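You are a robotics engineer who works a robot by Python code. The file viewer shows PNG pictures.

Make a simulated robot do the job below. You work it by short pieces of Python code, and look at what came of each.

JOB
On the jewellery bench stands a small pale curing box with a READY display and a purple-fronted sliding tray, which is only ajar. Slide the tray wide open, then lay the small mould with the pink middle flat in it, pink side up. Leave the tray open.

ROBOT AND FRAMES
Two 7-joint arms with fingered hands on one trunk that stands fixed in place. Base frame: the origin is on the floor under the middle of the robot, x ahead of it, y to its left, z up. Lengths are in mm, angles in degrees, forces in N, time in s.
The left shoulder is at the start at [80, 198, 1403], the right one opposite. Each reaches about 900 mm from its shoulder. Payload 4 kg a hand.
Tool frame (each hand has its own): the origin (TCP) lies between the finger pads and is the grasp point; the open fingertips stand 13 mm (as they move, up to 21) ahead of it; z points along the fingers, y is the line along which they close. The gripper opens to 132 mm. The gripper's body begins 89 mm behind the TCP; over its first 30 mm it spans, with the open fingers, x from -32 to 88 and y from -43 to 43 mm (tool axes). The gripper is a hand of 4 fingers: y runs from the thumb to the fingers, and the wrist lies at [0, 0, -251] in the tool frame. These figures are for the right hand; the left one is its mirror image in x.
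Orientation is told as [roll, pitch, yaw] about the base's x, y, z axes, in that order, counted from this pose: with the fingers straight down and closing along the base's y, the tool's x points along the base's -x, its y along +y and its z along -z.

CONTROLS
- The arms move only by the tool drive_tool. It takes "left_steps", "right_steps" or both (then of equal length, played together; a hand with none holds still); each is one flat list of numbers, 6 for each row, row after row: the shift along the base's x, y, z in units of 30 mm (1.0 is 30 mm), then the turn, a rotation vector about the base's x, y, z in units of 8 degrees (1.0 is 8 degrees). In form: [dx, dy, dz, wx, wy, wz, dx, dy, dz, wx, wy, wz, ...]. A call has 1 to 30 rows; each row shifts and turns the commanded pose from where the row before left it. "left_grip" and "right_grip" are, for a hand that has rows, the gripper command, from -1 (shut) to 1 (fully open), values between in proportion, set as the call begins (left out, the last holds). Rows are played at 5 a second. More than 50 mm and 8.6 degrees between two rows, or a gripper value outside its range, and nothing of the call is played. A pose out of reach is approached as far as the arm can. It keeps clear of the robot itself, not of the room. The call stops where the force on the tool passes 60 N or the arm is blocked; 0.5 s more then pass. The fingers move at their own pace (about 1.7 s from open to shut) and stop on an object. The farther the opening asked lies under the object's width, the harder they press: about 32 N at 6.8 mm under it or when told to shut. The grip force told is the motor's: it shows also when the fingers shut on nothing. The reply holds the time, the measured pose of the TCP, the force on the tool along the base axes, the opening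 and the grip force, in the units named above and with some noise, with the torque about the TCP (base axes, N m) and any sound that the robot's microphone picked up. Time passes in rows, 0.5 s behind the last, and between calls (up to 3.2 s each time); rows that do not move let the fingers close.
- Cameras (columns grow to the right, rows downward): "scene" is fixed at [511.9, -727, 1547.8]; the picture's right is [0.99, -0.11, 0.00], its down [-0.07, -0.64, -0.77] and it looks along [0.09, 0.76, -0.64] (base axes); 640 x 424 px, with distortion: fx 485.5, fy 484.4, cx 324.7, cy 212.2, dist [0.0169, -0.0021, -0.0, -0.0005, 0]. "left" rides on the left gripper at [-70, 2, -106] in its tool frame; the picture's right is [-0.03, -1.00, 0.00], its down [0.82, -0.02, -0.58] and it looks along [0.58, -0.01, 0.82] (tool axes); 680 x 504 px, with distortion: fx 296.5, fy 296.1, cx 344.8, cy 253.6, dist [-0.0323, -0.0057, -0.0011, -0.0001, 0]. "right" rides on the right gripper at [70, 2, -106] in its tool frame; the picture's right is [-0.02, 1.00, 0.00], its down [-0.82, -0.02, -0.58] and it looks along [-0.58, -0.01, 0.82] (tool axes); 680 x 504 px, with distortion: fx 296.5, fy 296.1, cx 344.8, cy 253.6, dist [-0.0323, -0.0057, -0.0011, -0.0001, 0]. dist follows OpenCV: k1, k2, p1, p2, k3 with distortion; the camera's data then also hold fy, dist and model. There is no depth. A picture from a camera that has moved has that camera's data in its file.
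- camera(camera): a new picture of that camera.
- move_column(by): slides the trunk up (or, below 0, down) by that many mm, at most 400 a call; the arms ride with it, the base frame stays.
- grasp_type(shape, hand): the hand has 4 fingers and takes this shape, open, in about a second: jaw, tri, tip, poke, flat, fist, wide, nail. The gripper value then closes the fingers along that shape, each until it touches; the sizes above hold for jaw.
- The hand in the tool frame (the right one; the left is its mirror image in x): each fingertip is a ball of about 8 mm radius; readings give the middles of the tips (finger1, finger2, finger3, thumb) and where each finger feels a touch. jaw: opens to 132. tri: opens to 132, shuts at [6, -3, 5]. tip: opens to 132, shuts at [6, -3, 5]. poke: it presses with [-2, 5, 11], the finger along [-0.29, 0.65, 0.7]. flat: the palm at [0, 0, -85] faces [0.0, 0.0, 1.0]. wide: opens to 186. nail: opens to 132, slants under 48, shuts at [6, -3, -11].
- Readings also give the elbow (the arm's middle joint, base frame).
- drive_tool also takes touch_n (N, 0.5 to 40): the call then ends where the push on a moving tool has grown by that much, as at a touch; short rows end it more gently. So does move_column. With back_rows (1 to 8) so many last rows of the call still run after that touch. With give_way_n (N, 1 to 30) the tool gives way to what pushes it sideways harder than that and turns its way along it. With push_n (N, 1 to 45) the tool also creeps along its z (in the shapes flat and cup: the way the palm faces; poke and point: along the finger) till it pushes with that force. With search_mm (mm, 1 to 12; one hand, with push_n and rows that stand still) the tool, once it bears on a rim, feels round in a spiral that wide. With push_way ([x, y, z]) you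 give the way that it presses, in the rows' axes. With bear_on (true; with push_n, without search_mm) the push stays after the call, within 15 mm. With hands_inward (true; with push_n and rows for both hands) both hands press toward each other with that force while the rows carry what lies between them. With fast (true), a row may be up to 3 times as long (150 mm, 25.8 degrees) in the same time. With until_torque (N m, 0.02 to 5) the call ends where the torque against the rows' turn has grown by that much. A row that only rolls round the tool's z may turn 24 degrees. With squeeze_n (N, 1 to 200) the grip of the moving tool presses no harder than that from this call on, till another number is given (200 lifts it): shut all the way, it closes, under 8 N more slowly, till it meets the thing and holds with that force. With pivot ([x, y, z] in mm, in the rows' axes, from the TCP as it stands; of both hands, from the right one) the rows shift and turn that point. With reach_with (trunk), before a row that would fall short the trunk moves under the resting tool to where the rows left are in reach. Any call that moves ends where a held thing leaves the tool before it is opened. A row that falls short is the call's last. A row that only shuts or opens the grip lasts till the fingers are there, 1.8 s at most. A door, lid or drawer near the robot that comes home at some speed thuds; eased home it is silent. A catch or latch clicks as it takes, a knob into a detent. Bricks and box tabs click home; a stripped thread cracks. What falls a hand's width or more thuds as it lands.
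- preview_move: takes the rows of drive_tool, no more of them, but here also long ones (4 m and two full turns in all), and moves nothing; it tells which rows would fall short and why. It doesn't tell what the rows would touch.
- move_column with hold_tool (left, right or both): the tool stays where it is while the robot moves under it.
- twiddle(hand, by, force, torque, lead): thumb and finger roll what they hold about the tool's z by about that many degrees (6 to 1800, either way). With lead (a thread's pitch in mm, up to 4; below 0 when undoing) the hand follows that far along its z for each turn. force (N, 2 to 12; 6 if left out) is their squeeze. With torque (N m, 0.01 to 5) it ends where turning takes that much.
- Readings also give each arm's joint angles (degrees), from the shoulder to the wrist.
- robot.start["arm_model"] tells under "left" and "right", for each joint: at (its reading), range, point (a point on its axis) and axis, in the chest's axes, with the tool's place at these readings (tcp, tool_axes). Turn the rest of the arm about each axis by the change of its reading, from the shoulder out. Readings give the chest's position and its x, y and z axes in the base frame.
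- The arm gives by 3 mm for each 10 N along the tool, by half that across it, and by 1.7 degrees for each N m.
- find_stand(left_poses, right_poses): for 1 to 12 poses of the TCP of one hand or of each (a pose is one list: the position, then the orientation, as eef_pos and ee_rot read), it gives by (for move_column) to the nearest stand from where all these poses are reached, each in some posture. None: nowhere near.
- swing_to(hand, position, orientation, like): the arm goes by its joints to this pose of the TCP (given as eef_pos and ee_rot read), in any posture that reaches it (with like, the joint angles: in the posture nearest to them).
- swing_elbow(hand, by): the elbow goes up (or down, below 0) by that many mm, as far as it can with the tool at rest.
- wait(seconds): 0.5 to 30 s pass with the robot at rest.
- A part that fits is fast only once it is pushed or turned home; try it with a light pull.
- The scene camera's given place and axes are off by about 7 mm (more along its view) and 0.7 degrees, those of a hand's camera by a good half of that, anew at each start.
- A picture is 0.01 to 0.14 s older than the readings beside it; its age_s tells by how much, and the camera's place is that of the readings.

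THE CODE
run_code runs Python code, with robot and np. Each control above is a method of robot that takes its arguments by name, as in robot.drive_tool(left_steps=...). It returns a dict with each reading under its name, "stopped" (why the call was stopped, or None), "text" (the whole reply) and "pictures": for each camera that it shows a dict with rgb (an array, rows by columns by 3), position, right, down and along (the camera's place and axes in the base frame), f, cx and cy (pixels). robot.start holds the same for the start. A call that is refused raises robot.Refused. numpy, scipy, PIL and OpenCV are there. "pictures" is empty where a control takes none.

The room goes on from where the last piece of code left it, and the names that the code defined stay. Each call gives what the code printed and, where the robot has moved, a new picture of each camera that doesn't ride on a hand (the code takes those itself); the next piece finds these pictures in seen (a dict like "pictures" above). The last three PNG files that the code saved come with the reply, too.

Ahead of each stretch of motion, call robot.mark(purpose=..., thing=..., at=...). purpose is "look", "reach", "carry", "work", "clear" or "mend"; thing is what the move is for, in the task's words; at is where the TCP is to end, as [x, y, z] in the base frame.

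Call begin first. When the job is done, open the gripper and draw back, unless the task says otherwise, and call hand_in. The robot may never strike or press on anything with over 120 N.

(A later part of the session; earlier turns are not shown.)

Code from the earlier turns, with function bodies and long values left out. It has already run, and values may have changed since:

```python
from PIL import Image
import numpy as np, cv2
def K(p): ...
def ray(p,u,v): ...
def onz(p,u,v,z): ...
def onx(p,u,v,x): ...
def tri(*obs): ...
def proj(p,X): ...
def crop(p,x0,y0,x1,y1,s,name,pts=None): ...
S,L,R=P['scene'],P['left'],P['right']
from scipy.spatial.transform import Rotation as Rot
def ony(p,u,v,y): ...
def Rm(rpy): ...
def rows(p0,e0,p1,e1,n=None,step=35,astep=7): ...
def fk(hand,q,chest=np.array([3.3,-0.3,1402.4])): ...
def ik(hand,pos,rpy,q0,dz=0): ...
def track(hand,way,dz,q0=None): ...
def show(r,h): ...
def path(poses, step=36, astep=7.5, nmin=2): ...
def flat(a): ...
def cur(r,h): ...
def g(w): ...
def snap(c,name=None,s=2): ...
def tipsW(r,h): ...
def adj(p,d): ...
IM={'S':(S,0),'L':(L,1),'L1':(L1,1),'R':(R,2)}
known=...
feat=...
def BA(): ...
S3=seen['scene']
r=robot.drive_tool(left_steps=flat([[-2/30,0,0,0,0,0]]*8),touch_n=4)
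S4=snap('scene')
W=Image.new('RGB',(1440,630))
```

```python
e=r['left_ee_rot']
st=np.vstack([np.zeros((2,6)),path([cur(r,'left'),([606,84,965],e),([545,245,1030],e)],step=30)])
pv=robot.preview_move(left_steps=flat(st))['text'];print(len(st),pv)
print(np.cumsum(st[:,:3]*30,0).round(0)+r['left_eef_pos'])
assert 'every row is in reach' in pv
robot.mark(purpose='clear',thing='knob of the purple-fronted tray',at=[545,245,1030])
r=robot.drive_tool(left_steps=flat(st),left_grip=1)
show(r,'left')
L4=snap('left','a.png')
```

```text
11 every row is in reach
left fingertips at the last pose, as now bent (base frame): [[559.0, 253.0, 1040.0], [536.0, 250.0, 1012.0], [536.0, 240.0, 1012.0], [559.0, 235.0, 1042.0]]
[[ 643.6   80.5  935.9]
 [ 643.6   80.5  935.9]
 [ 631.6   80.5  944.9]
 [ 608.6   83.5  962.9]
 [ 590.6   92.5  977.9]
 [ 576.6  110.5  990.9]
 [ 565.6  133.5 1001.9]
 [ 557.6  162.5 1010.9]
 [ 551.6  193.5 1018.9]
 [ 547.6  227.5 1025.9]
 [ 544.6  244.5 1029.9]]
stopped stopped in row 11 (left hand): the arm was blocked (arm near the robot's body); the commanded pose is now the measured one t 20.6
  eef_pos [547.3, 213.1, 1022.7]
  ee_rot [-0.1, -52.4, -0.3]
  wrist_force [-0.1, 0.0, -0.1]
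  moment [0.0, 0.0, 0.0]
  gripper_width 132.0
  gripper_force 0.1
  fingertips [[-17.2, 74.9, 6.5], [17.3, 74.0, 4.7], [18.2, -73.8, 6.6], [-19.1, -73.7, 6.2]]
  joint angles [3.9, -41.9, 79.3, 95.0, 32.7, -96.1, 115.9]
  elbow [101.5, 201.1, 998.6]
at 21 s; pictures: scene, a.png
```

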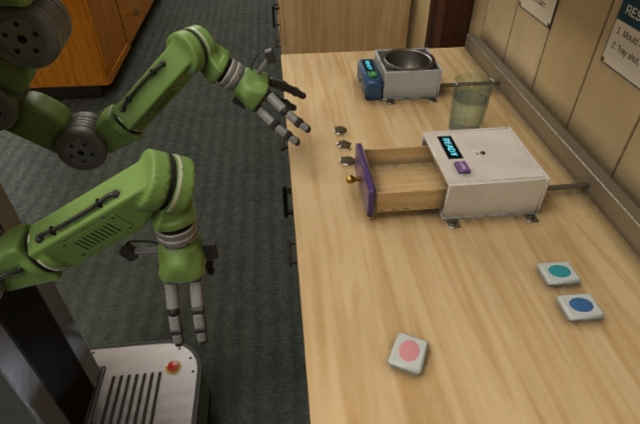

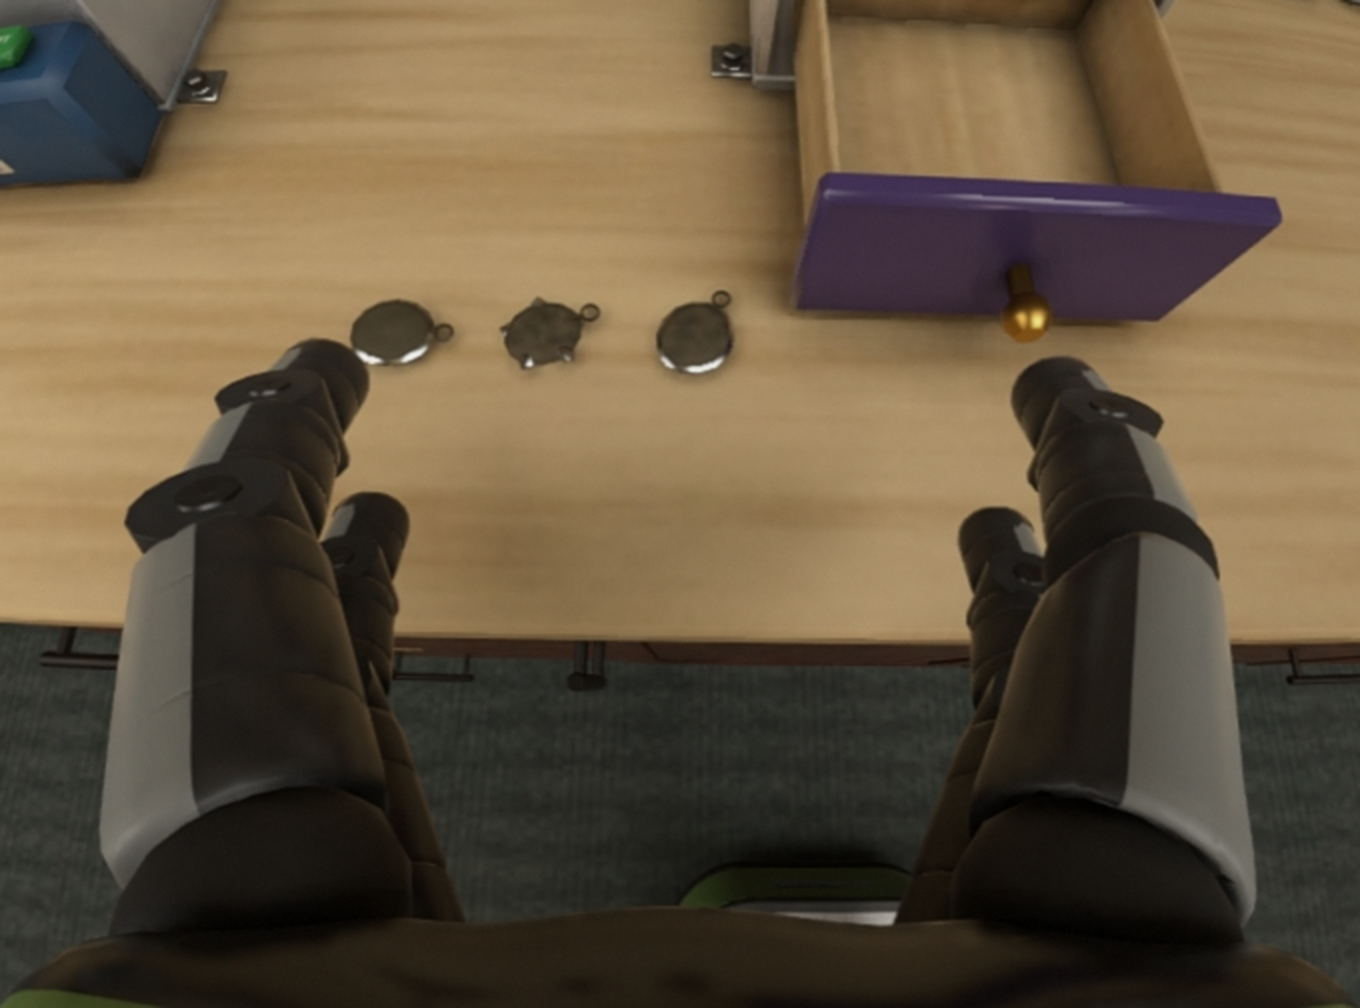

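```python
r4=r;S5=snap('scene')
crop(L4,340,0,660,180,4,'a.png')
crop(S5,335,125,465,230,9,'b.png')
IM['L4']=(L4,1);IM['S5']=(S5,0)
feat['p1'].append(('L4',196,166));feat['p2'].append(('L4',271.5,166.5));feat['p3'].append(('L4',347.3,168.5));feat['p2ring'].append(('L4',295,156))
feat['p1ring']=[('L',258.5,41),('L4',221.8,166)];feat['p3ring']=[('L',387.5,19.3),('L4',360.7,149)]
feat['knob2']=[('S5',350.2,178.8),('L4',513,157.5)]
D,F=BA()
Sc=adj(S,D[0]);L4c=adj(L4,D[1]);Rc=adj(R,D[2])
```

```text
[[ 1.27  2.14  3.74 -0.23 -0.57 -0.44]
 [-0.2   0.93  1.85 -0.46 -0.17 -0.36]
 [-0.36 -2.85  1.72 -0.16  0.22 -0.21]] rms 0.46 1.5
knob [751.   80.4 945. ] [1.1 0.7 1.5]
base [774.3  80.6 943.8] [1.3 0.7 1.5]
pink [ 680.3 -317.7  914. ] [1.3 1.4 1.9]
teal [ 979.4 -185.3  914.7] [1.5 1.4 1.7]
blue [ 979.5 -260.2  915.1] [1.6 1.4 1.9]
p1 [659.6 351.  901.7] [1.2 1.6 1.8]
p2 [660.  280.7 901.6] [1.  1.2 1.4]
p3 [660.  210.5 901.8] [1.1 1.2 1.5]
p2ring [672.4 259.9 901.8] [1.  1.1 1.3]
foot1 [837.9 -32.6 905.5] [1.9 2.4 2.3]
foot2 [997.9 -32.6 905.1] [2.6 2.8 2.7]
dispL [843.7 154.2 990.4] [1.8 1.1 1.2]
dispR [843.8  67.3 990.8] [1.4 0.7 1. ]
boxN [820.1 -17.3 990.2] [1.2 0.9 0.9]
boxF [819.2 178.  990.4] [1.9 1.4 1.3]
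p1ring [659.6 327.  902.5] [1.3 1.4 2.1]
p3ring [680.8 198.2 903. ] [1.3 1.2 2.1]
knob2 [646.9  80.6 944.5] [1.4 1.4 1.7]
at 21 s; pictures: a.png, b.png
```

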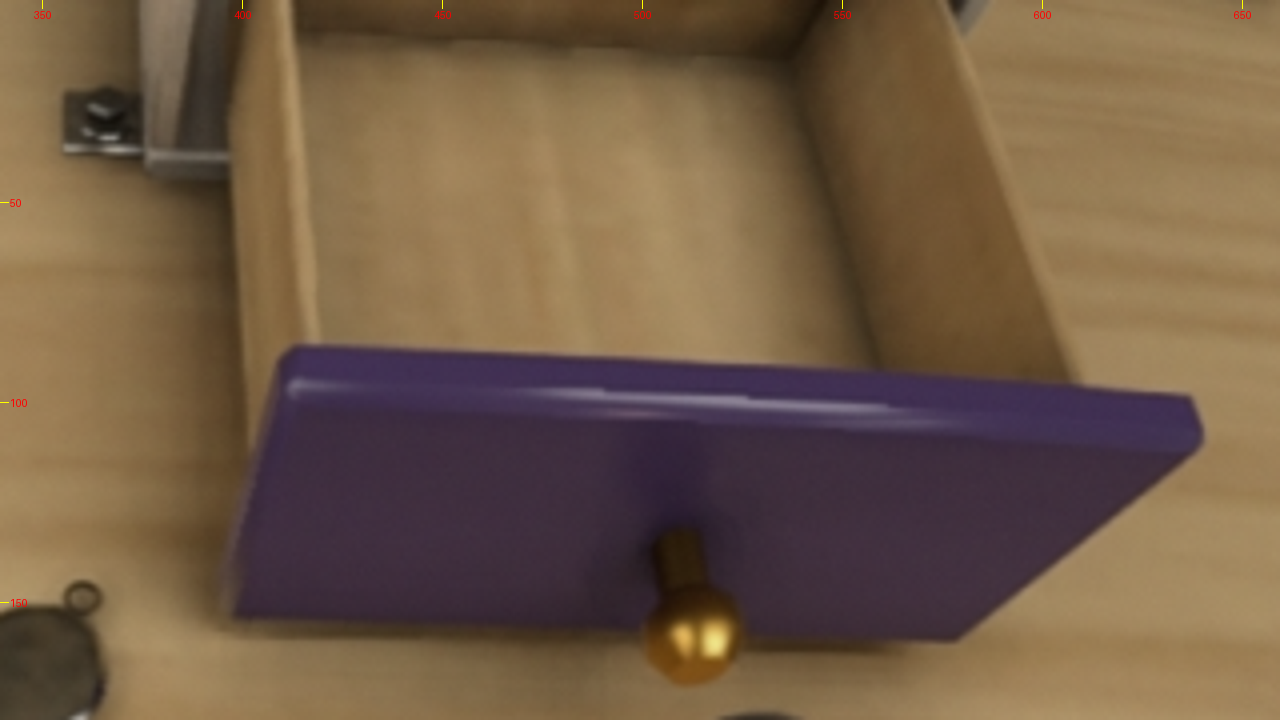

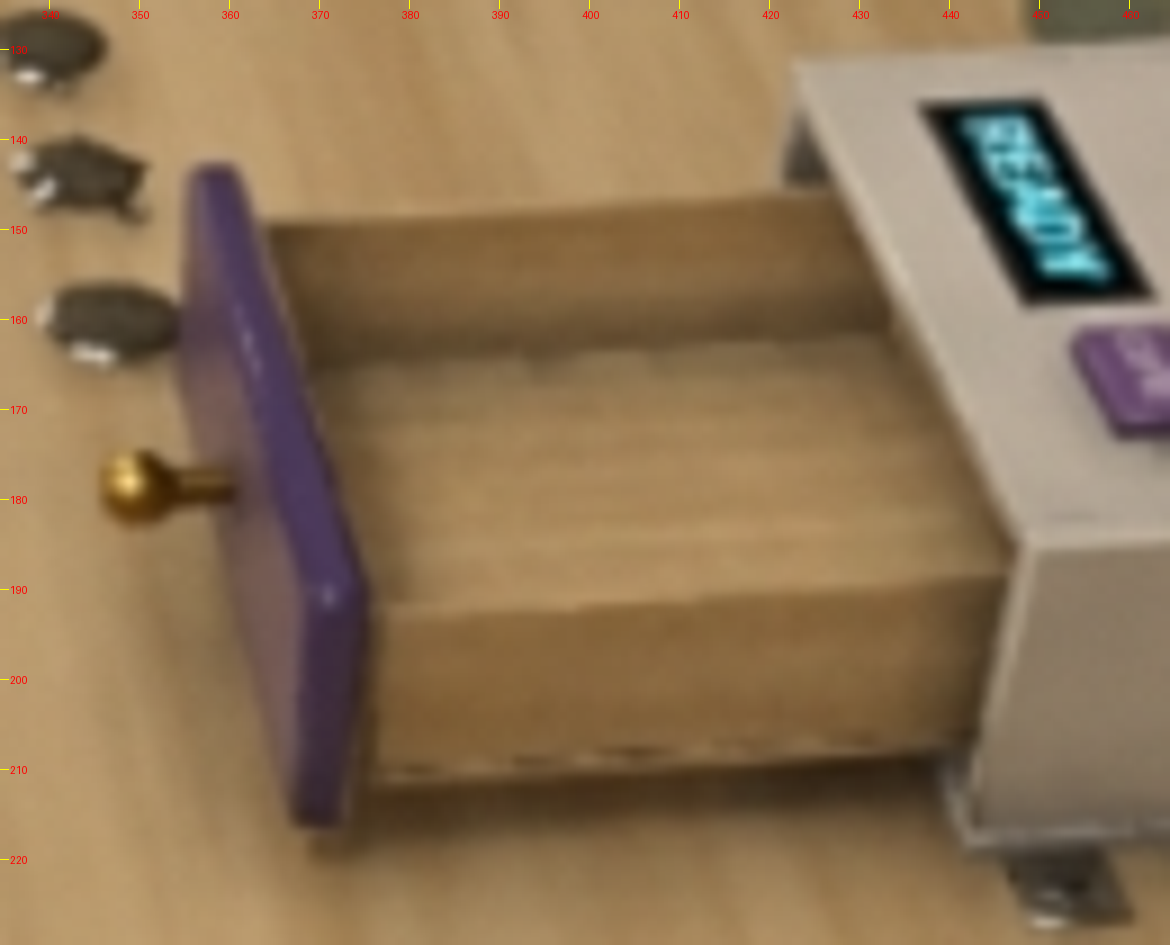

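```python
for z in (955,960,965):
    print(z,'far wall inner top S',onz(Sc,400,148.2,z).round(1),'L',onz(L4c,416.5,50,z).round(1),'| near wall outer top S',onz(Sc,400,191.7,z).round(1),'L',onz(L4c,594,50,z).round(1))
for z in (912,916,920,924):
    print(z,'floor far S',onz(Sc,400,163.5,z).round(1),onz(Sc,433.5,161.5,z).round(1),'near L',onz(L4c,552,70,z).round(1),onz(L4c,538,15,z).round(1))
print('panel',tri((Sc,360.7,143,),(L4c,412.5,85.7)),tri((Sc,374,187.5),(L4c,637,98.5)))
print('near wall bottom',ony(Sc,400,210.5,4).round(1))
# mould outline
for z in (907,911,914):
    print(z,'S',[onz(Sc,u,v,z).round(1)[:2] for u,v in [(397.5,331),(428.5,341),(420,373.5),(386.5,362)]],'R',[onz(Rc,u,v,z).round(1)[:2] for u,v in [(278.5,374.5),(266,392.5),(229.5,382.5),(238.5,363)]])
def place_tcp(c,t,psi,zf):  # lower pair at c
    e=[0,-t,psi];return np.array([c[0],c[1],zf+8.7])-Rm(e)@np.array([18,0,5]),e
for t in (22,24,26,28,30):
  for psi in (15,25):
    p,e=place_tcp([752,80],t,psi,918)
    q,er=ik('right',p,e,np.array([-22,57,12,34,153,90,65.]),dz=-157);q2,er2=ik('right',p+[-15,-5,90],e,q,dz=-157)
    print(t,psi,p.round(0),q.round(0),round(er,1),round(er2,1))
```

```text
955 far wall inner top S [770.6 169.1 955. ] L [744.3 154.4 955. ] | near wall outer top S [736.4  14.  955. ] L [758.5 -10.1 955. ]
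960 far wall inner top S [768.4 161.5 960. ] L [737.9 156.1 960. ] | near wall outer top S [734.5   7.7 960. ] L [751.7  -4.1 960. ]
965 far wall inner top S [766.2 153.9 965. ] L [731.5 157.7 965. ] | near wall outer top S [732.6   1.4 965. ] L [745.   2. 965.]
912 floor far S [775.5 171.4 912. ] [853.7 171.6 912. ] near L [781.2  -3.8 912. ] [866.1  -6.7 912. ]
916 floor far S [773.8 165.7 916. ] [851.5 165.9 916. ] near L [776.4   0.  916. ] [859.9  -2.8 916. ]
920 floor far S [772.2 160.  920. ] [849.4 160.2 920. ] near L [771.6   3.8 920. ] [853.6   1.1 920. ]
924 floor far S [770.5 154.3 924. ] [847.2 154.5 924. ] near L [766.8   7.7 924. ] [847.3   5.  924. ]
panel (array([681.3, 166.6, 976.2]), [0.5, 0.5]) (array([679.1,  -1.5, 980.7]), [1.0, 1.0])
near wall bottom [738.3   4.  914.6]
907 S [array([ 672.9, -277. ]), array([ 716.5, -299.9]), array([ 689.6, -353.2]), array([ 644.8, -329.7])] R [array([ 675.3, -280.7]), array([ 725.4, -308.6]), array([ 696.4, -360. ]), array([ 645.9, -333.9])]
911 S [array([ 671.9, -279.8]), array([ 715.2, -302.6]), array([ 688.5, -355.5]), array([ 644. , -332.2])] R [array([ 669., -279.]), array([ 718.3, -306.4]), array([ 689.7, -357.1]), array([ 640.1, -331.4])]
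914 S [array([ 671.2, -281.9]), array([ 714.3, -304.6]), array([ 687.6, -357.2]), array([ 643.4, -334.1])] R [array([ 664.2, -277.7]), array([ 713. , -304.8]), array([ 684.8, -354.9]), array([ 635.7, -329.5])]
22 15 [766.  84. 938.] [-23.  83. -12.  19. 154.  80.  76.] 4.3 0.0
22 25 [765.  86. 938.] [-22.  83. -12.  19. 158.  80.  64.] 3.7 0.0
24 15 [766.  84. 939.] [-24.  74.  -3.  22. 152.  83.  75.] 0.0 0.0
24 25 [765.  86. 939.] [-22.  73.  -1.  22. 157.  84.  63.] 0.0 0.0
26 15 [766.  84. 939.] [-24.  66.   5.  27. 151.  86.  74.] 0.0 0.0
26 25 [765.  86. 939.] [-22.  65.   6.  27. 156.  86.  62.] 0.0 0.0
28 15 [765.  84. 940.] [-24.  61.   9.  31. 150.  87.  74.] 0.0 0.0
28 25 [764.  86. 940.] [-22.  60.   9.  31. 156.  87.  62.] 0.0 0.0
30 15 [765.  83. 940.] [-24.  57.  11.  35. 150.  87.  74.] 0.0 0.0
30 25 [764.  86. 940.] [-22.  56.  12.  35. 156.  87.  62.] 0.0 0.0
at 21 s; pictures: none, as the robot has not moved
```

```python
T=26
gp,ge=place_tcp([679.5,-317.5],T,-28,900)
hov=gp-Rm(ge)[:,2]*58
print(gp,hov)
st=path([cur(r,'right'),([470,-228,962],[0,-13,-13]),(hov,ge)],step=36)
print(np.cumsum(st[:,:3]*30,0).round(0)+r['right_eef_pos'])
pv=robot.preview_move(right_steps=flat(st))['text'];print(len(st),pv)
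assert 'every row is in reach' in pv
robot.mark(purpose='reach',thing='small mould with the pink middle',at=flat(gp.round(0)))
r=robot.drive_tool(right_steps=flat(st),right_grip=g(78))
show(r,'right');r5=r
R1=snap('right','a.png')
```

```text
[ 691.84929097 -324.06623448  921.08465087] [ 669.39988354 -312.12967282  973.21470556]
[[ 359.5 -182.4  905. ]
 [ 386.5 -193.4  922. ]
 [ 414.5 -204.4  937. ]
 [ 441.5 -216.4  951. ]
 [ 470.5 -228.4  962. ]
 [ 499.5 -240.4  970. ]
 [ 529.5 -253.4  975. ]
 [ 559.5 -265.4  977. ]
 [ 590.5 -279.4  977. ]
 [ 622.5 -292.4  976. ]
 [ 653.5 -305.4  974. ]
 [ 669.5 -312.4  973. ]]
12 right hand would fall short: row 1, 2, 3 (row 1: joint 3, 6 at its end (1 is at the shoulder); short by 17.0 mm and 2.0 degrees; another posture of the arm reaches the last pose; with reach_with the robot looks for a place from which the rows are in reach)
right fingertips at the last pose, as now bent (base frame): [[691.0, -240.0, 962.0], [719.0, -255.0, 978.0], [650.0, -386.0, 978.0], [622.0, -370.0, 962.0]]
Traceback (most recent call last):
  File "code18", line 9, in <module>
    assert 'every row is in reach' in pv
           ^^^^^^^^^^^^^^^^^^^^^^^^^^^^^
AssertionError
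at 21 s; pictures: scene
```

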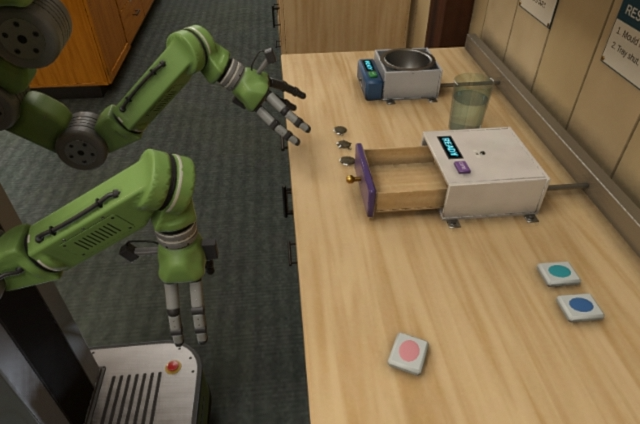

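```python
for w in ([([415,-198,908],[0,-15,-6]),([495,-235,955],[0,-26,-14])],[([420,-198,902],[0,-18,-6]),([495,-235,952],[0,-28,-14])]):
    st=path([cur(r,'right')]+w+[(hov,ge)],step=36)
    print(np.cumsum(st[:,:3]*30,0).round(0)+r['right_eef_pos'])
    pv=robot.preview_move(right_steps=flat(st))['text'];print(len(st),pv)
    if 'every row is in reach' in pv: break
```

```text
[[ 361.5 -180.4  897. ]
 [ 391.5 -189.4  901. ]
 [ 420.5 -200.4  910. ]
 [ 447.5 -211.4  925. ]
 [ 473.5 -224.4  943. ]
 [ 500.5 -237.4  958. ]
 [ 529.5 -251.4  968. ]
 [ 559.5 -264.4  974. ]
 [ 589.5 -278.4  976. ]
 [ 621.5 -291.4  976. ]
 [ 653.5 -305.4  974. ]
 [ 669.5 -312.4  973. ]]
12 every row is in reach
right fingertips at the last pose, as now bent (base frame): [[691.0, -240.0, 962.0], [719.0, -255.0, 978.0], [650.0, -385.0, 978.0], [621.0, -370.0, 962.0]]
at 21 s; pictures: scene
```

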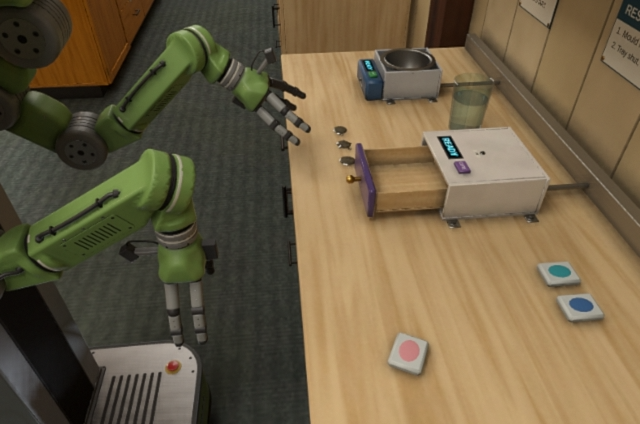

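```python
robot.mark(purpose='reach',thing='small mould with the pink middle',at=flat(gp.round(0)))
r=robot.drive_tool(right_steps=flat(st),right_grip=g(78))
show(r,'right');r5=r
R1=snap('right','a.png')
```

```text
stopped None t 24.2
  eef_pos [668.4, -311.2, 973.5]
  ee_rot [0.0, -25.9, -27.8]
  wrist_force [-0.5, 0.8, 0.7]
  moment [0.01, -0.02, -0.01]
  gripper_width 76.9
  gripper_force 0.1
  fingertips [[17.5, 46.7, 4.6], [-17.9, 46.1, 5.9], [-17.5, -47.2, 5.0], [17.6, -47.0, 5.0]]
  joint angles [7.3, 18.3, 53.0, 54.0, 127.0, 125.5, 62.7]
  elbow [303.0, -224.0, 1055.4]
at 24 s; pictures: scene, a.png
```

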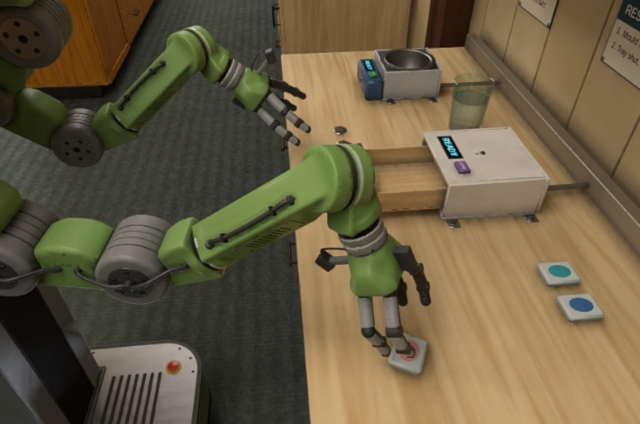

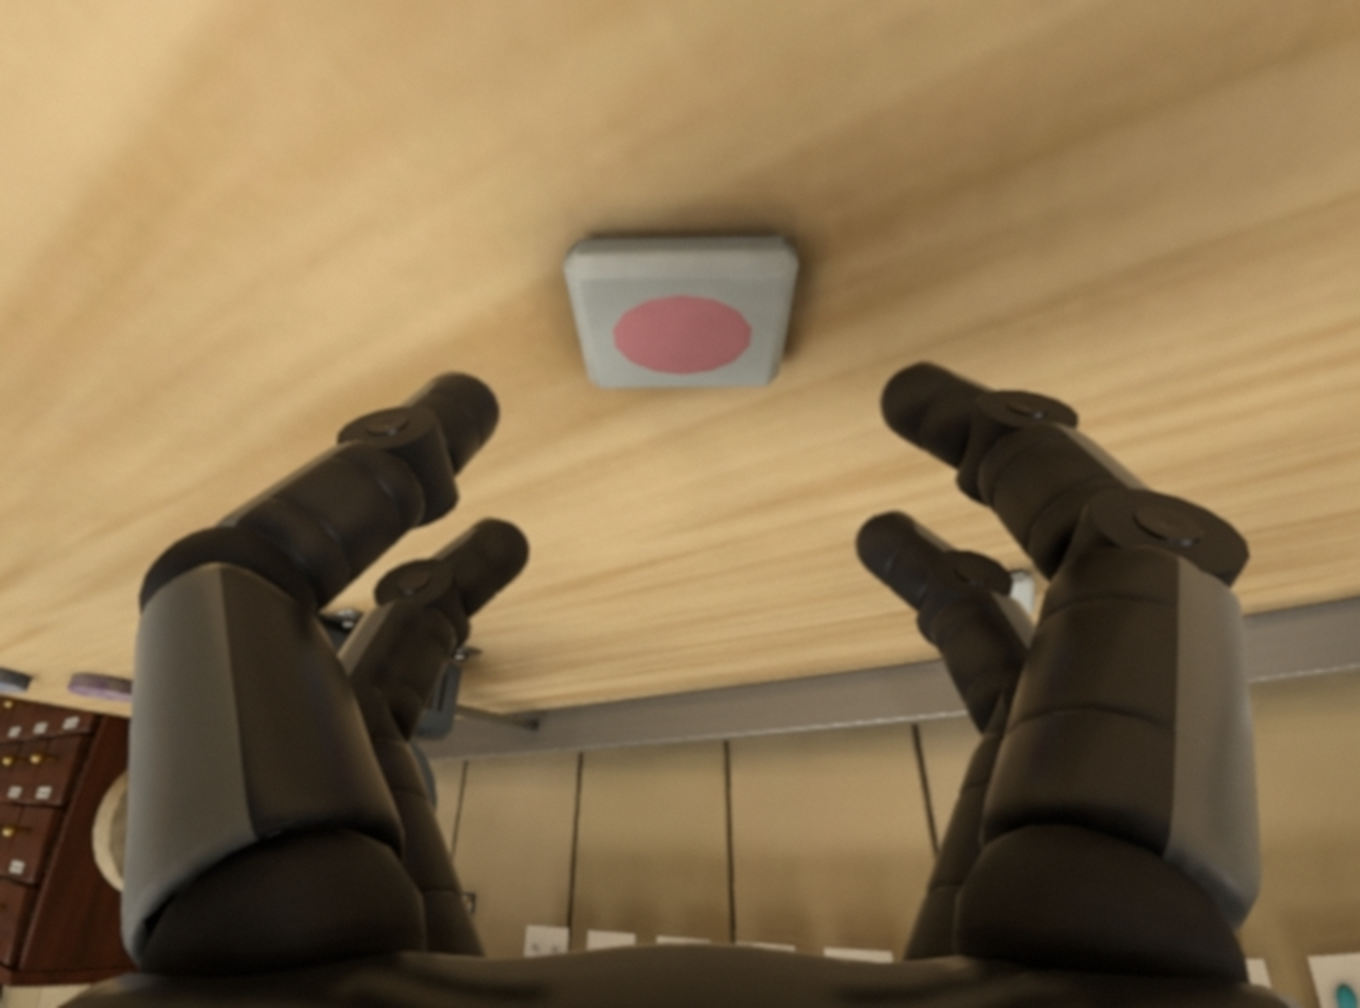

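```python
tr5=tipsW(r5,'right');S6=seen['scene']
IM['R1']=(R1,2)
known+=[('R1',tr5[0],(461,202),1.5),('R1',tr5[1],(445,272.5),1.5),('R1',tr5[2],(247,275.5),1.5),('R1',tr5[3],(228,206.5),1.5)]
im=R1['rgb'].astype(int);m=(im[...,0]-im[...,1]>35)&(im[...,2]>im[...,1]-8);m[:140]=0;m[200:]=0;m[:,:290]=0;m[:,390:]=0
cn=max(cv2.findContours(m.astype(np.uint8),cv2.RETR_EXTERNAL,cv2.CHAIN_APPROX_NONE)[0],key=len)[:,0]
pts=np.array([onz(adj(R1,D[2]),u,v,914) for u,v in cn]);c=(pts.max(0)+pts.min(0))/2
uv=proj(adj(R1,D[2]),c)[0];print(c,np.ptp(pts,axis=0),uv)
feat['pink'].append(('R1',*uv))
D,F=BA();R1c=adj(R1,D[2])
crop(R1,265,100,415,210,8,'a.png')
Rz=Rot.from_euler('z',-28,degrees=True).as_matrix()
for z,ps in ((914,[(291,139.5),(388,139.5),(378,193),(302,193.5)]),(907,[(282,132),(399,131),(388,186),(294,187)]),(900,[(290,119),(391,117.5)])):
    print(z,[((onz(R1c,u,v,z)-F['pink'])@Rz).round(1)[:2] for u,v in ps])
crop(S6,340,270,450,385,9,'b.png',proj(adj(S6,D[0]),tr5))
```

```text
[ 680.78935658 -318.85546856  914.        ] [30.86392783 35.64280744  0.        ] [340.42356821 168.3523091 ]
[[ 0.92  2.68  3.69 -0.2  -0.55 -0.42]
 [-0.25  0.96  1.81 -0.45 -0.15 -0.32]
 [-1.42 -2.93  1.3  -0.14  0.28 -0.18]] rms 0.53 1.7
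knob [751.   80.3 945. ] [1.1 0.7 1.5]
base [774.4  80.5 943.8] [1.3 0.7 1.5]
pink [ 679.5 -318.9  914.8] [1.1 0.7 1.3]
teal [ 979.2 -185.7  914.8] [1.5 1.3 1.6]
blue [ 979.3 -260.6  915.1] [1.5 1.3 1.7]
p1 [659.6 350.8 901.8] [1.2 1.6 1.8]
p2 [660.1 280.5 901.7] [1.  1.2 1.3]
p3 [660.1 210.4 901.8] [1.1 1.2 1.5]
p2ring [672.4 259.8 902. ] [1.  1.1 1.3]
foot1 [837.6 -33.2 905.8] [1.9 2.3 2.3]
foot2 [997.6 -33.2 905.3] [2.5 2.7 2.6]
dispL [843.8 154.1 990.4] [1.8 1.1 1.2]
dispR [843.9  67.2 990.8] [1.4 0.7 1. ]
boxN [820.2 -17.6 990.1] [1.2 0.9 0.9]
boxF [819.4 177.9 990.4] [1.9 1.4 1.3]
p1ring [659.7 326.8 902.6] [1.3 1.4 2.1]
p3ring [680.9 198.  903. ] [1.3 1.2 2.1]
knob2 [646.9  80.4 944.5] [1.4 1.4 1.7]
914 [array([-19.6, -24.4]), array([-18.6,  24.1]), array([22.2, 22.6]), array([ 21.5, -24.6])]
907 [array([-18.6, -29.8]), array([-18. ,  30.4]), array([23.8, 29.5]), array([ 23.3, -30.3])]
900 [array([-21. , -25.9]), array([-20.8,  26.6])]
at 24 s; pictures: a.png, b.png
```

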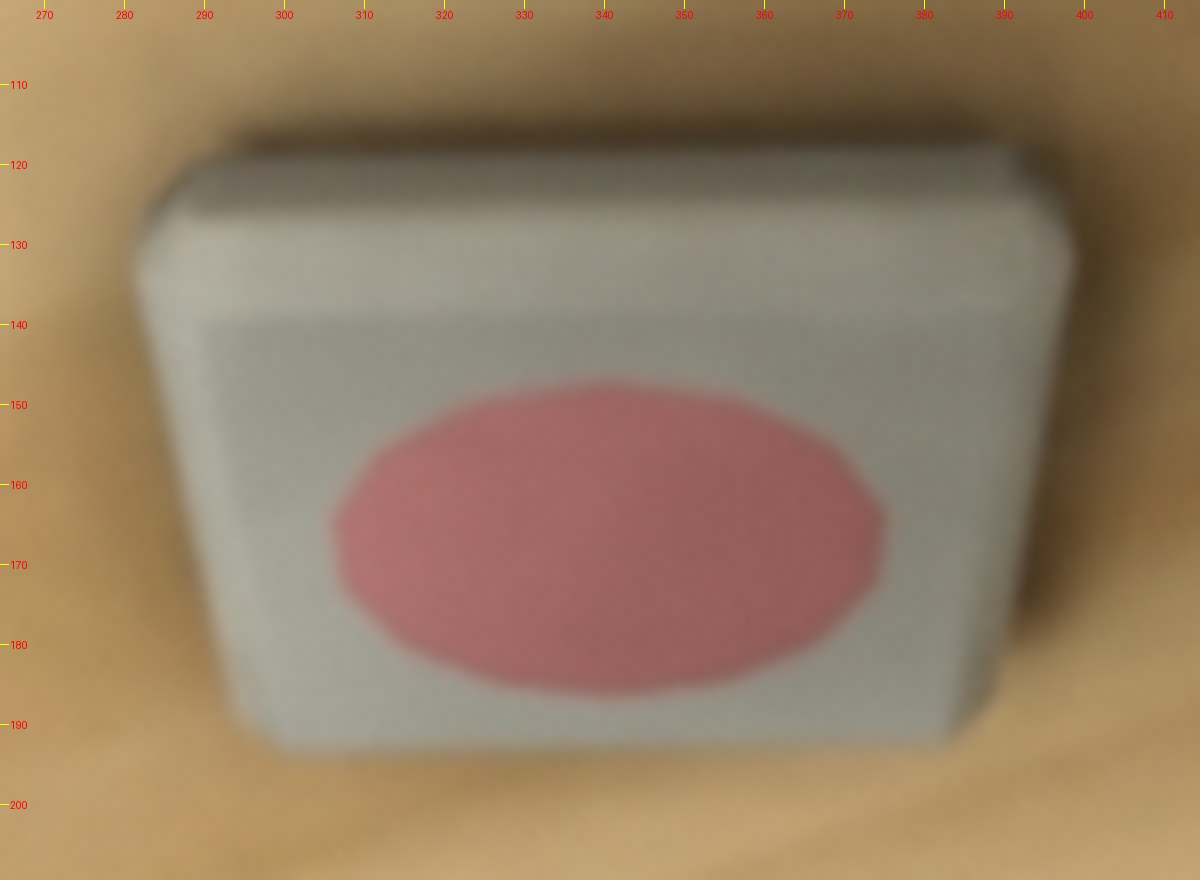

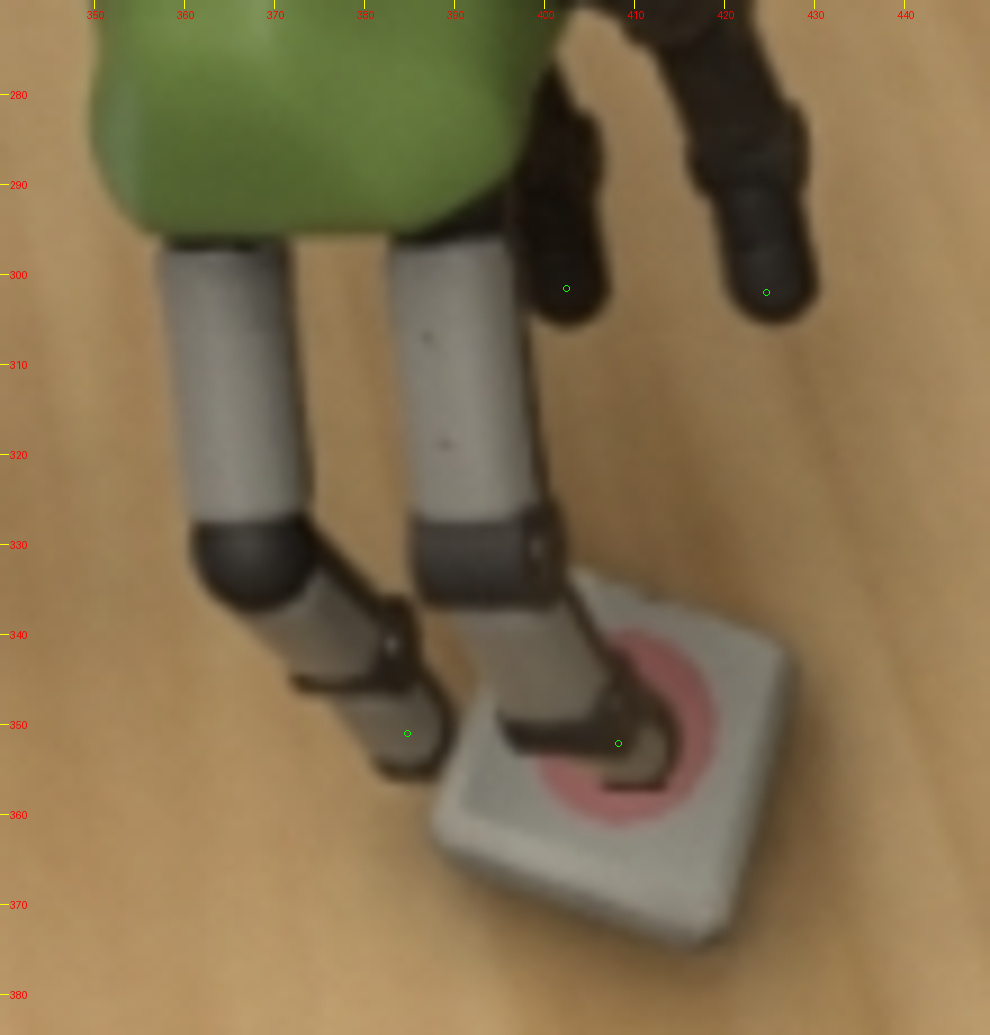

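```python
gp,ge=place_tcp([679.8,-319.0],T,-28.5,900)
a=path([cur(r,'right'),(gp+[0,0,5],ge)],step=6)
st=np.vstack([a,[[0,0,-1.5/30,0,0,0]]*6,[[0,0,0.7/30,0,0,0]]])
print(len(st))
r=robot.drive_tool(right_steps=flat(st),touch_n=3,back_rows=1)
show(r,'right');print(r.get('right_touch'));print(tipsW(r,'right').round(1))
R2=snap('right','a.png')
crop(snap('scene'),360,290,460,390,9,'b.png')
```

```text
18
stopped None t 28.5
  eef_pos [692.5, -325.7, 922.9]
  ee_rot [0.3, -25.9, -28.8]
  wrist_force [0.0, -0.3, 1.1]
  moment [0.06, -0.02, -0.01]
  gripper_width 77.0
  gripper_force 0.1
  fingertips [[17.5, 46.7, 4.6], [-17.9, 46.1, 5.9], [-17.5, -47.2, 5.0], [17.6, -47.0, 5.0]]
  joint angles [8.3, 22.6, 42.5, 52.5, 133.9, 113.7, 70.7]
  elbow [310.8, -230.2, 1044.2]
[[22.9, 48.5, 13.9], None, None, None]
[[ 702.9 -278.1  911.3]
 [ 731.  -294.2  925.6]
 [ 685.6 -375.7  925.8]
 [ 658.  -360.3  910.5]]
at 29 s; pictures: scene, a.png, b.png
```

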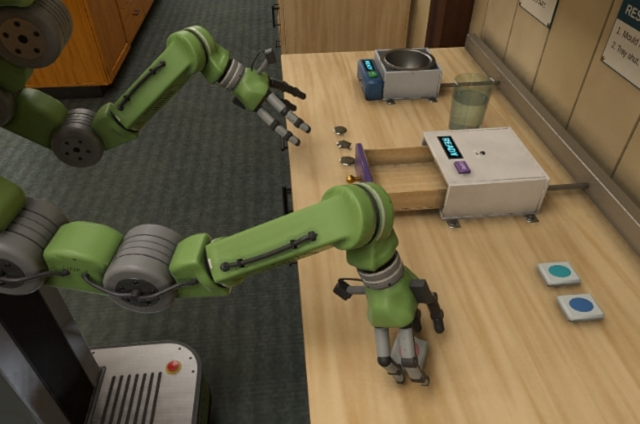

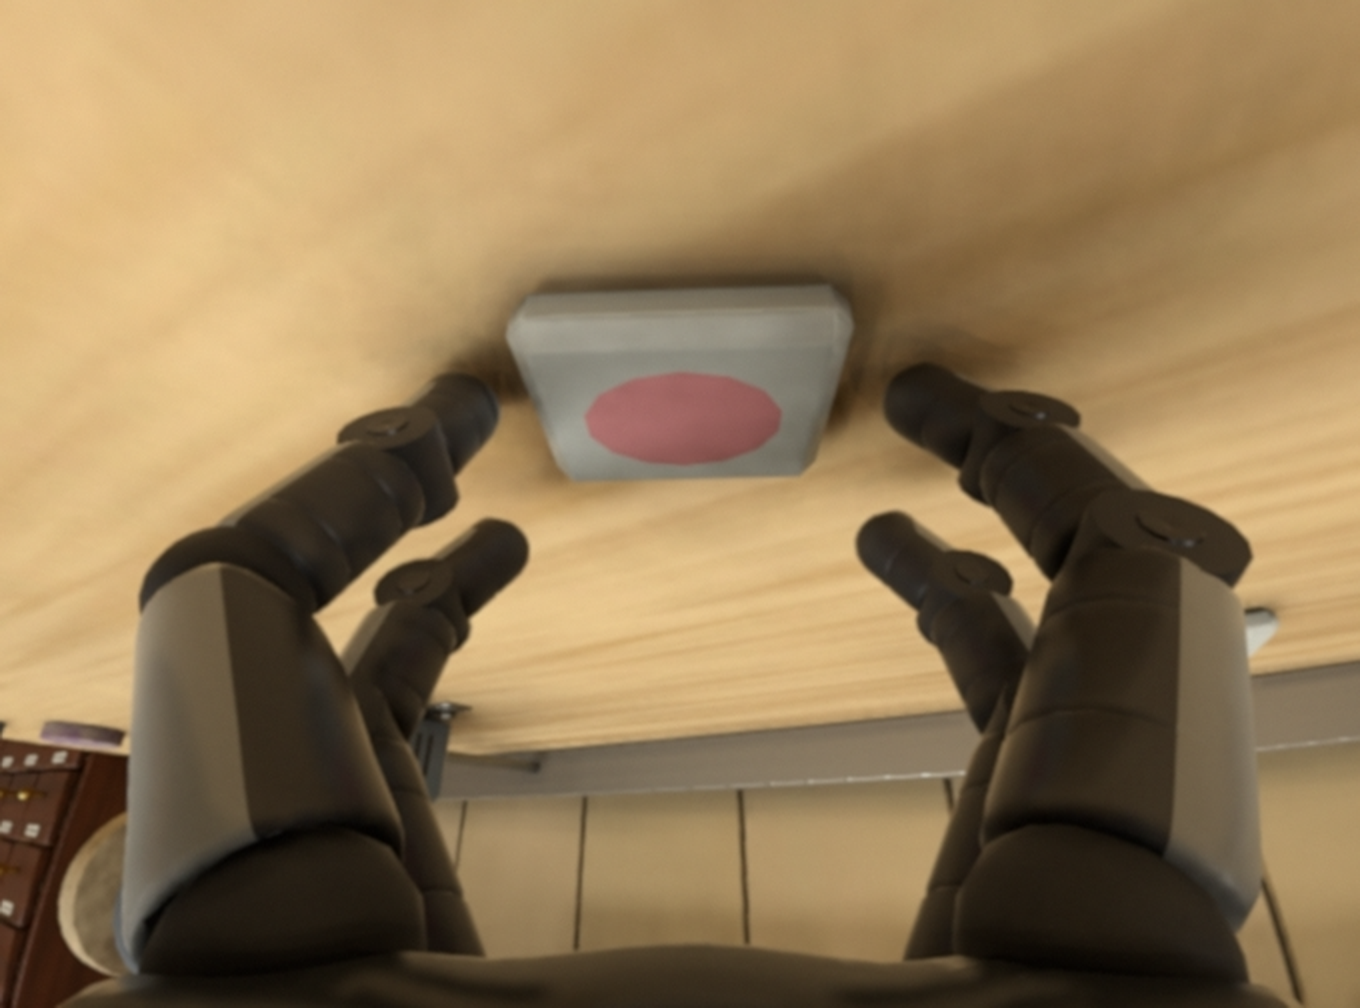

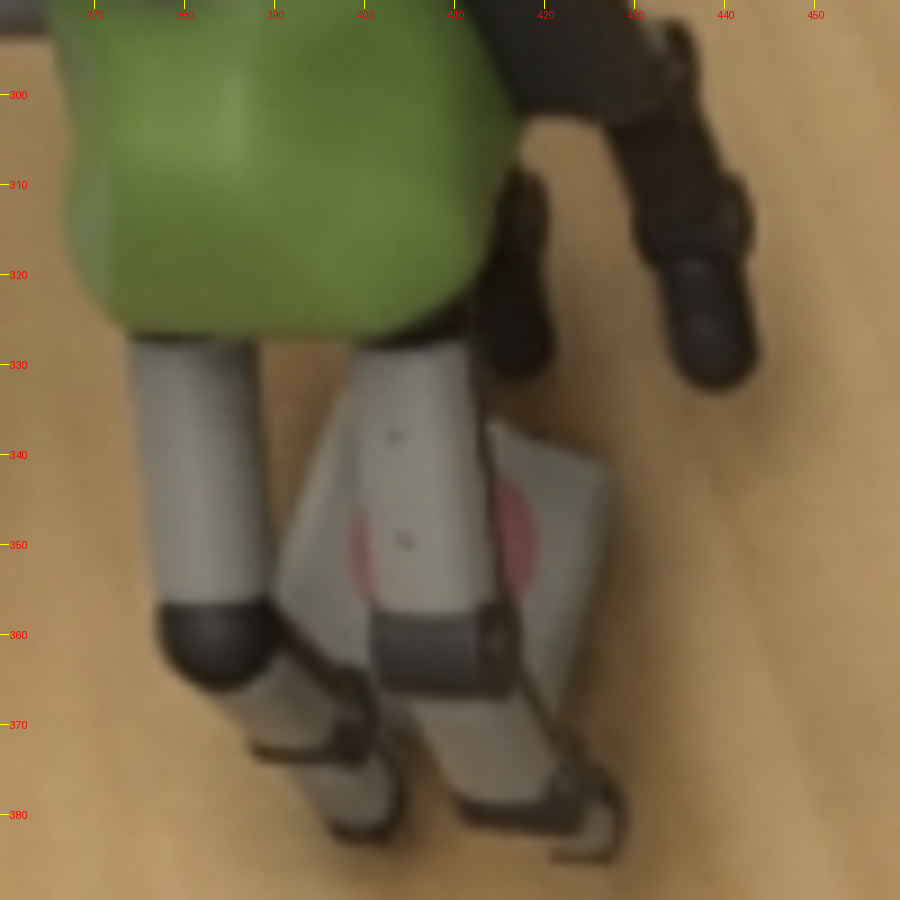

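```python
r=robot.drive_tool(right_steps=[0]*12,right_grip=g(50),squeeze_n=12)
show(r,'right');print(r.get('right_touch'),r.get('right_mean force'));print(tipsW(r,'right').round(1))
R3=snap('right','a.png')
```

```text
stopped None t 30.0
  eef_pos [692.3, -326.0, 923.2]
  ee_rot [0.2, -25.9, -28.8]
  wrist_force [-1.3, -0.3, -0.1]
  moment [0.05, 0.03, 0.01]
  gripper_width 49.1
  gripper_force 1.2
  fingertips [[17.8, 37.0, 5.1], [-18.2, 24.8, 3.9], [-18.6, -24.6, 4.2], [18.0, -34.6, 5.2]]
  joint angles [8.3, 22.6, 42.5, 52.5, 133.8, 113.8, 70.6]
  elbow [310.8, -230.2, 1044.2]
[[19.2, 32.5, 7.0], None, None, [18.4, -29.6, 5.1]] [0.01, -0.04, 0.94]
[[ 698.  -286.9  911. ]
 [ 720.1 -312.9  927.7]
 [ 696.8 -356.5  927.5]
 [ 663.5 -349.6  910.6]]
at 30 s; pictures: scene, a.png
```

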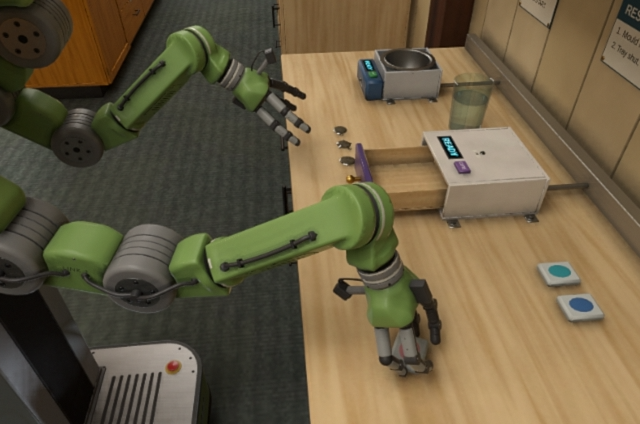

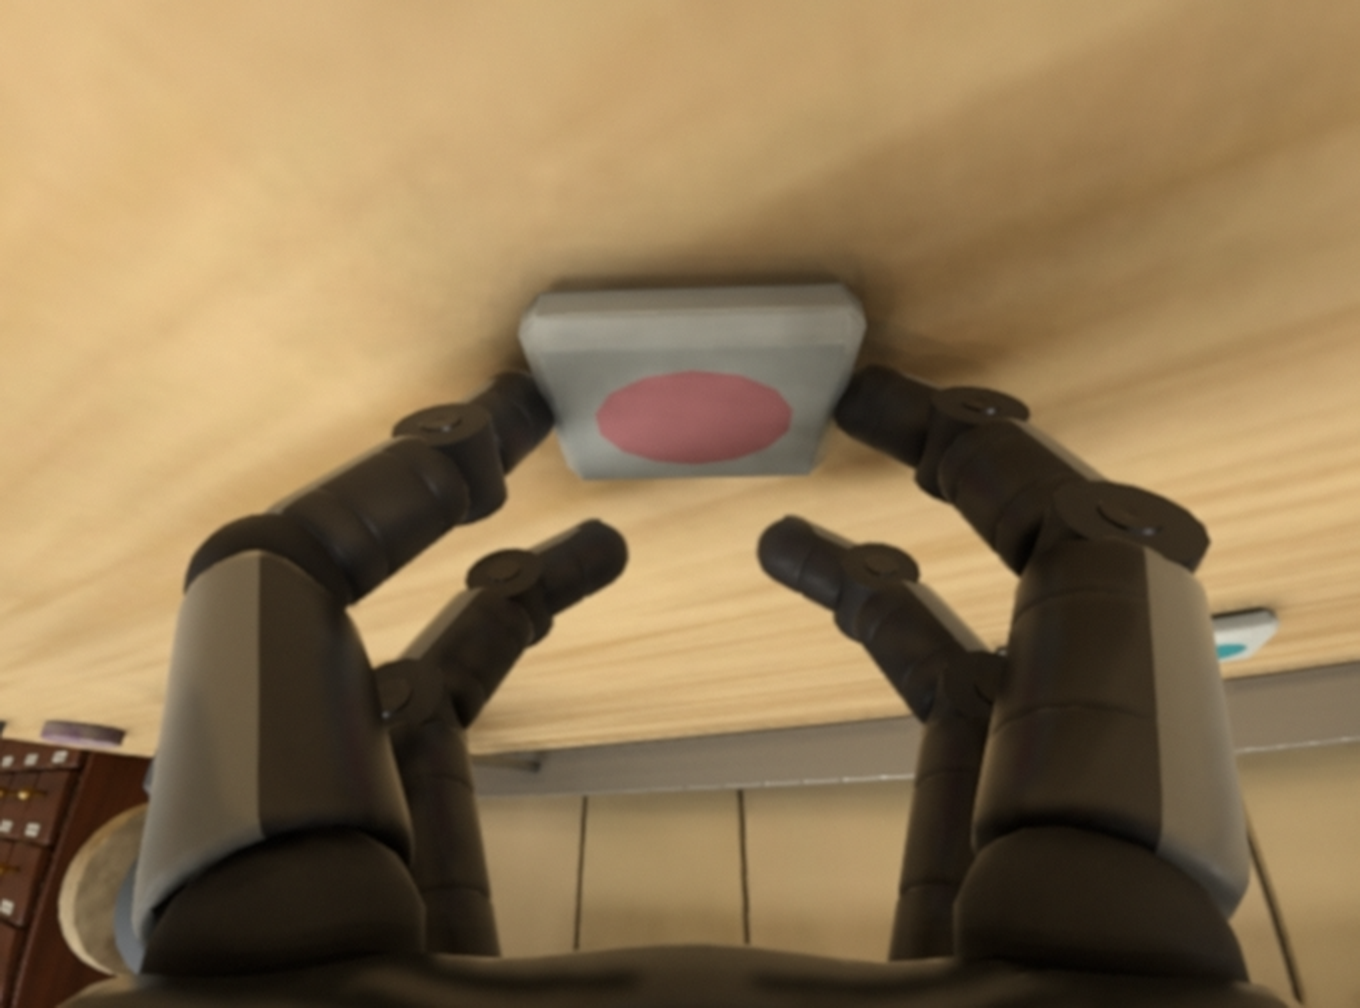

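```python
r=robot.drive_tool(right_steps=[0]*12,right_grip=-1,squeeze_n=12)
show(r,'right');print(r.get('right_touch'),r.get('right_mean force'));print(tipsW(r,'right').round(1))
R3=snap('right','a.png')
```

```text
stopped None t 31.4
  eef_pos [691.2, -326.4, 923.1]
  ee_rot [0.3, -25.9, -28.8]
  wrist_force [-0.5, -0.9, 0.7]
  moment [0.04, 0.03, -0.01]
  gripper_width 44.4
  gripper_force 12.0
  fingertips [[17.3, 35.8, 5.7], [-18.1, 13.1, 1.4], [-17.9, -12.7, 0.0], [18.8, -34.6, 5.3]]
  joint angles [8.4, 22.3, 42.7, 52.7, 133.8, 113.9, 70.5]
  elbow [308.4, -231.2, 1039.2]
[[19.1, 31.0, 5.8], None, None, [17.9, -28.8, 5.0]] [-0.07, -0.07, 0.79]
[[ 696.9 -288.7  910.6]
 [ 712.3 -323.   929.8]
 [ 699.2 -345.3  930.9]
 [ 661.8 -349.7  910. ]]
at 31 s; pictures: scene, a.png
```

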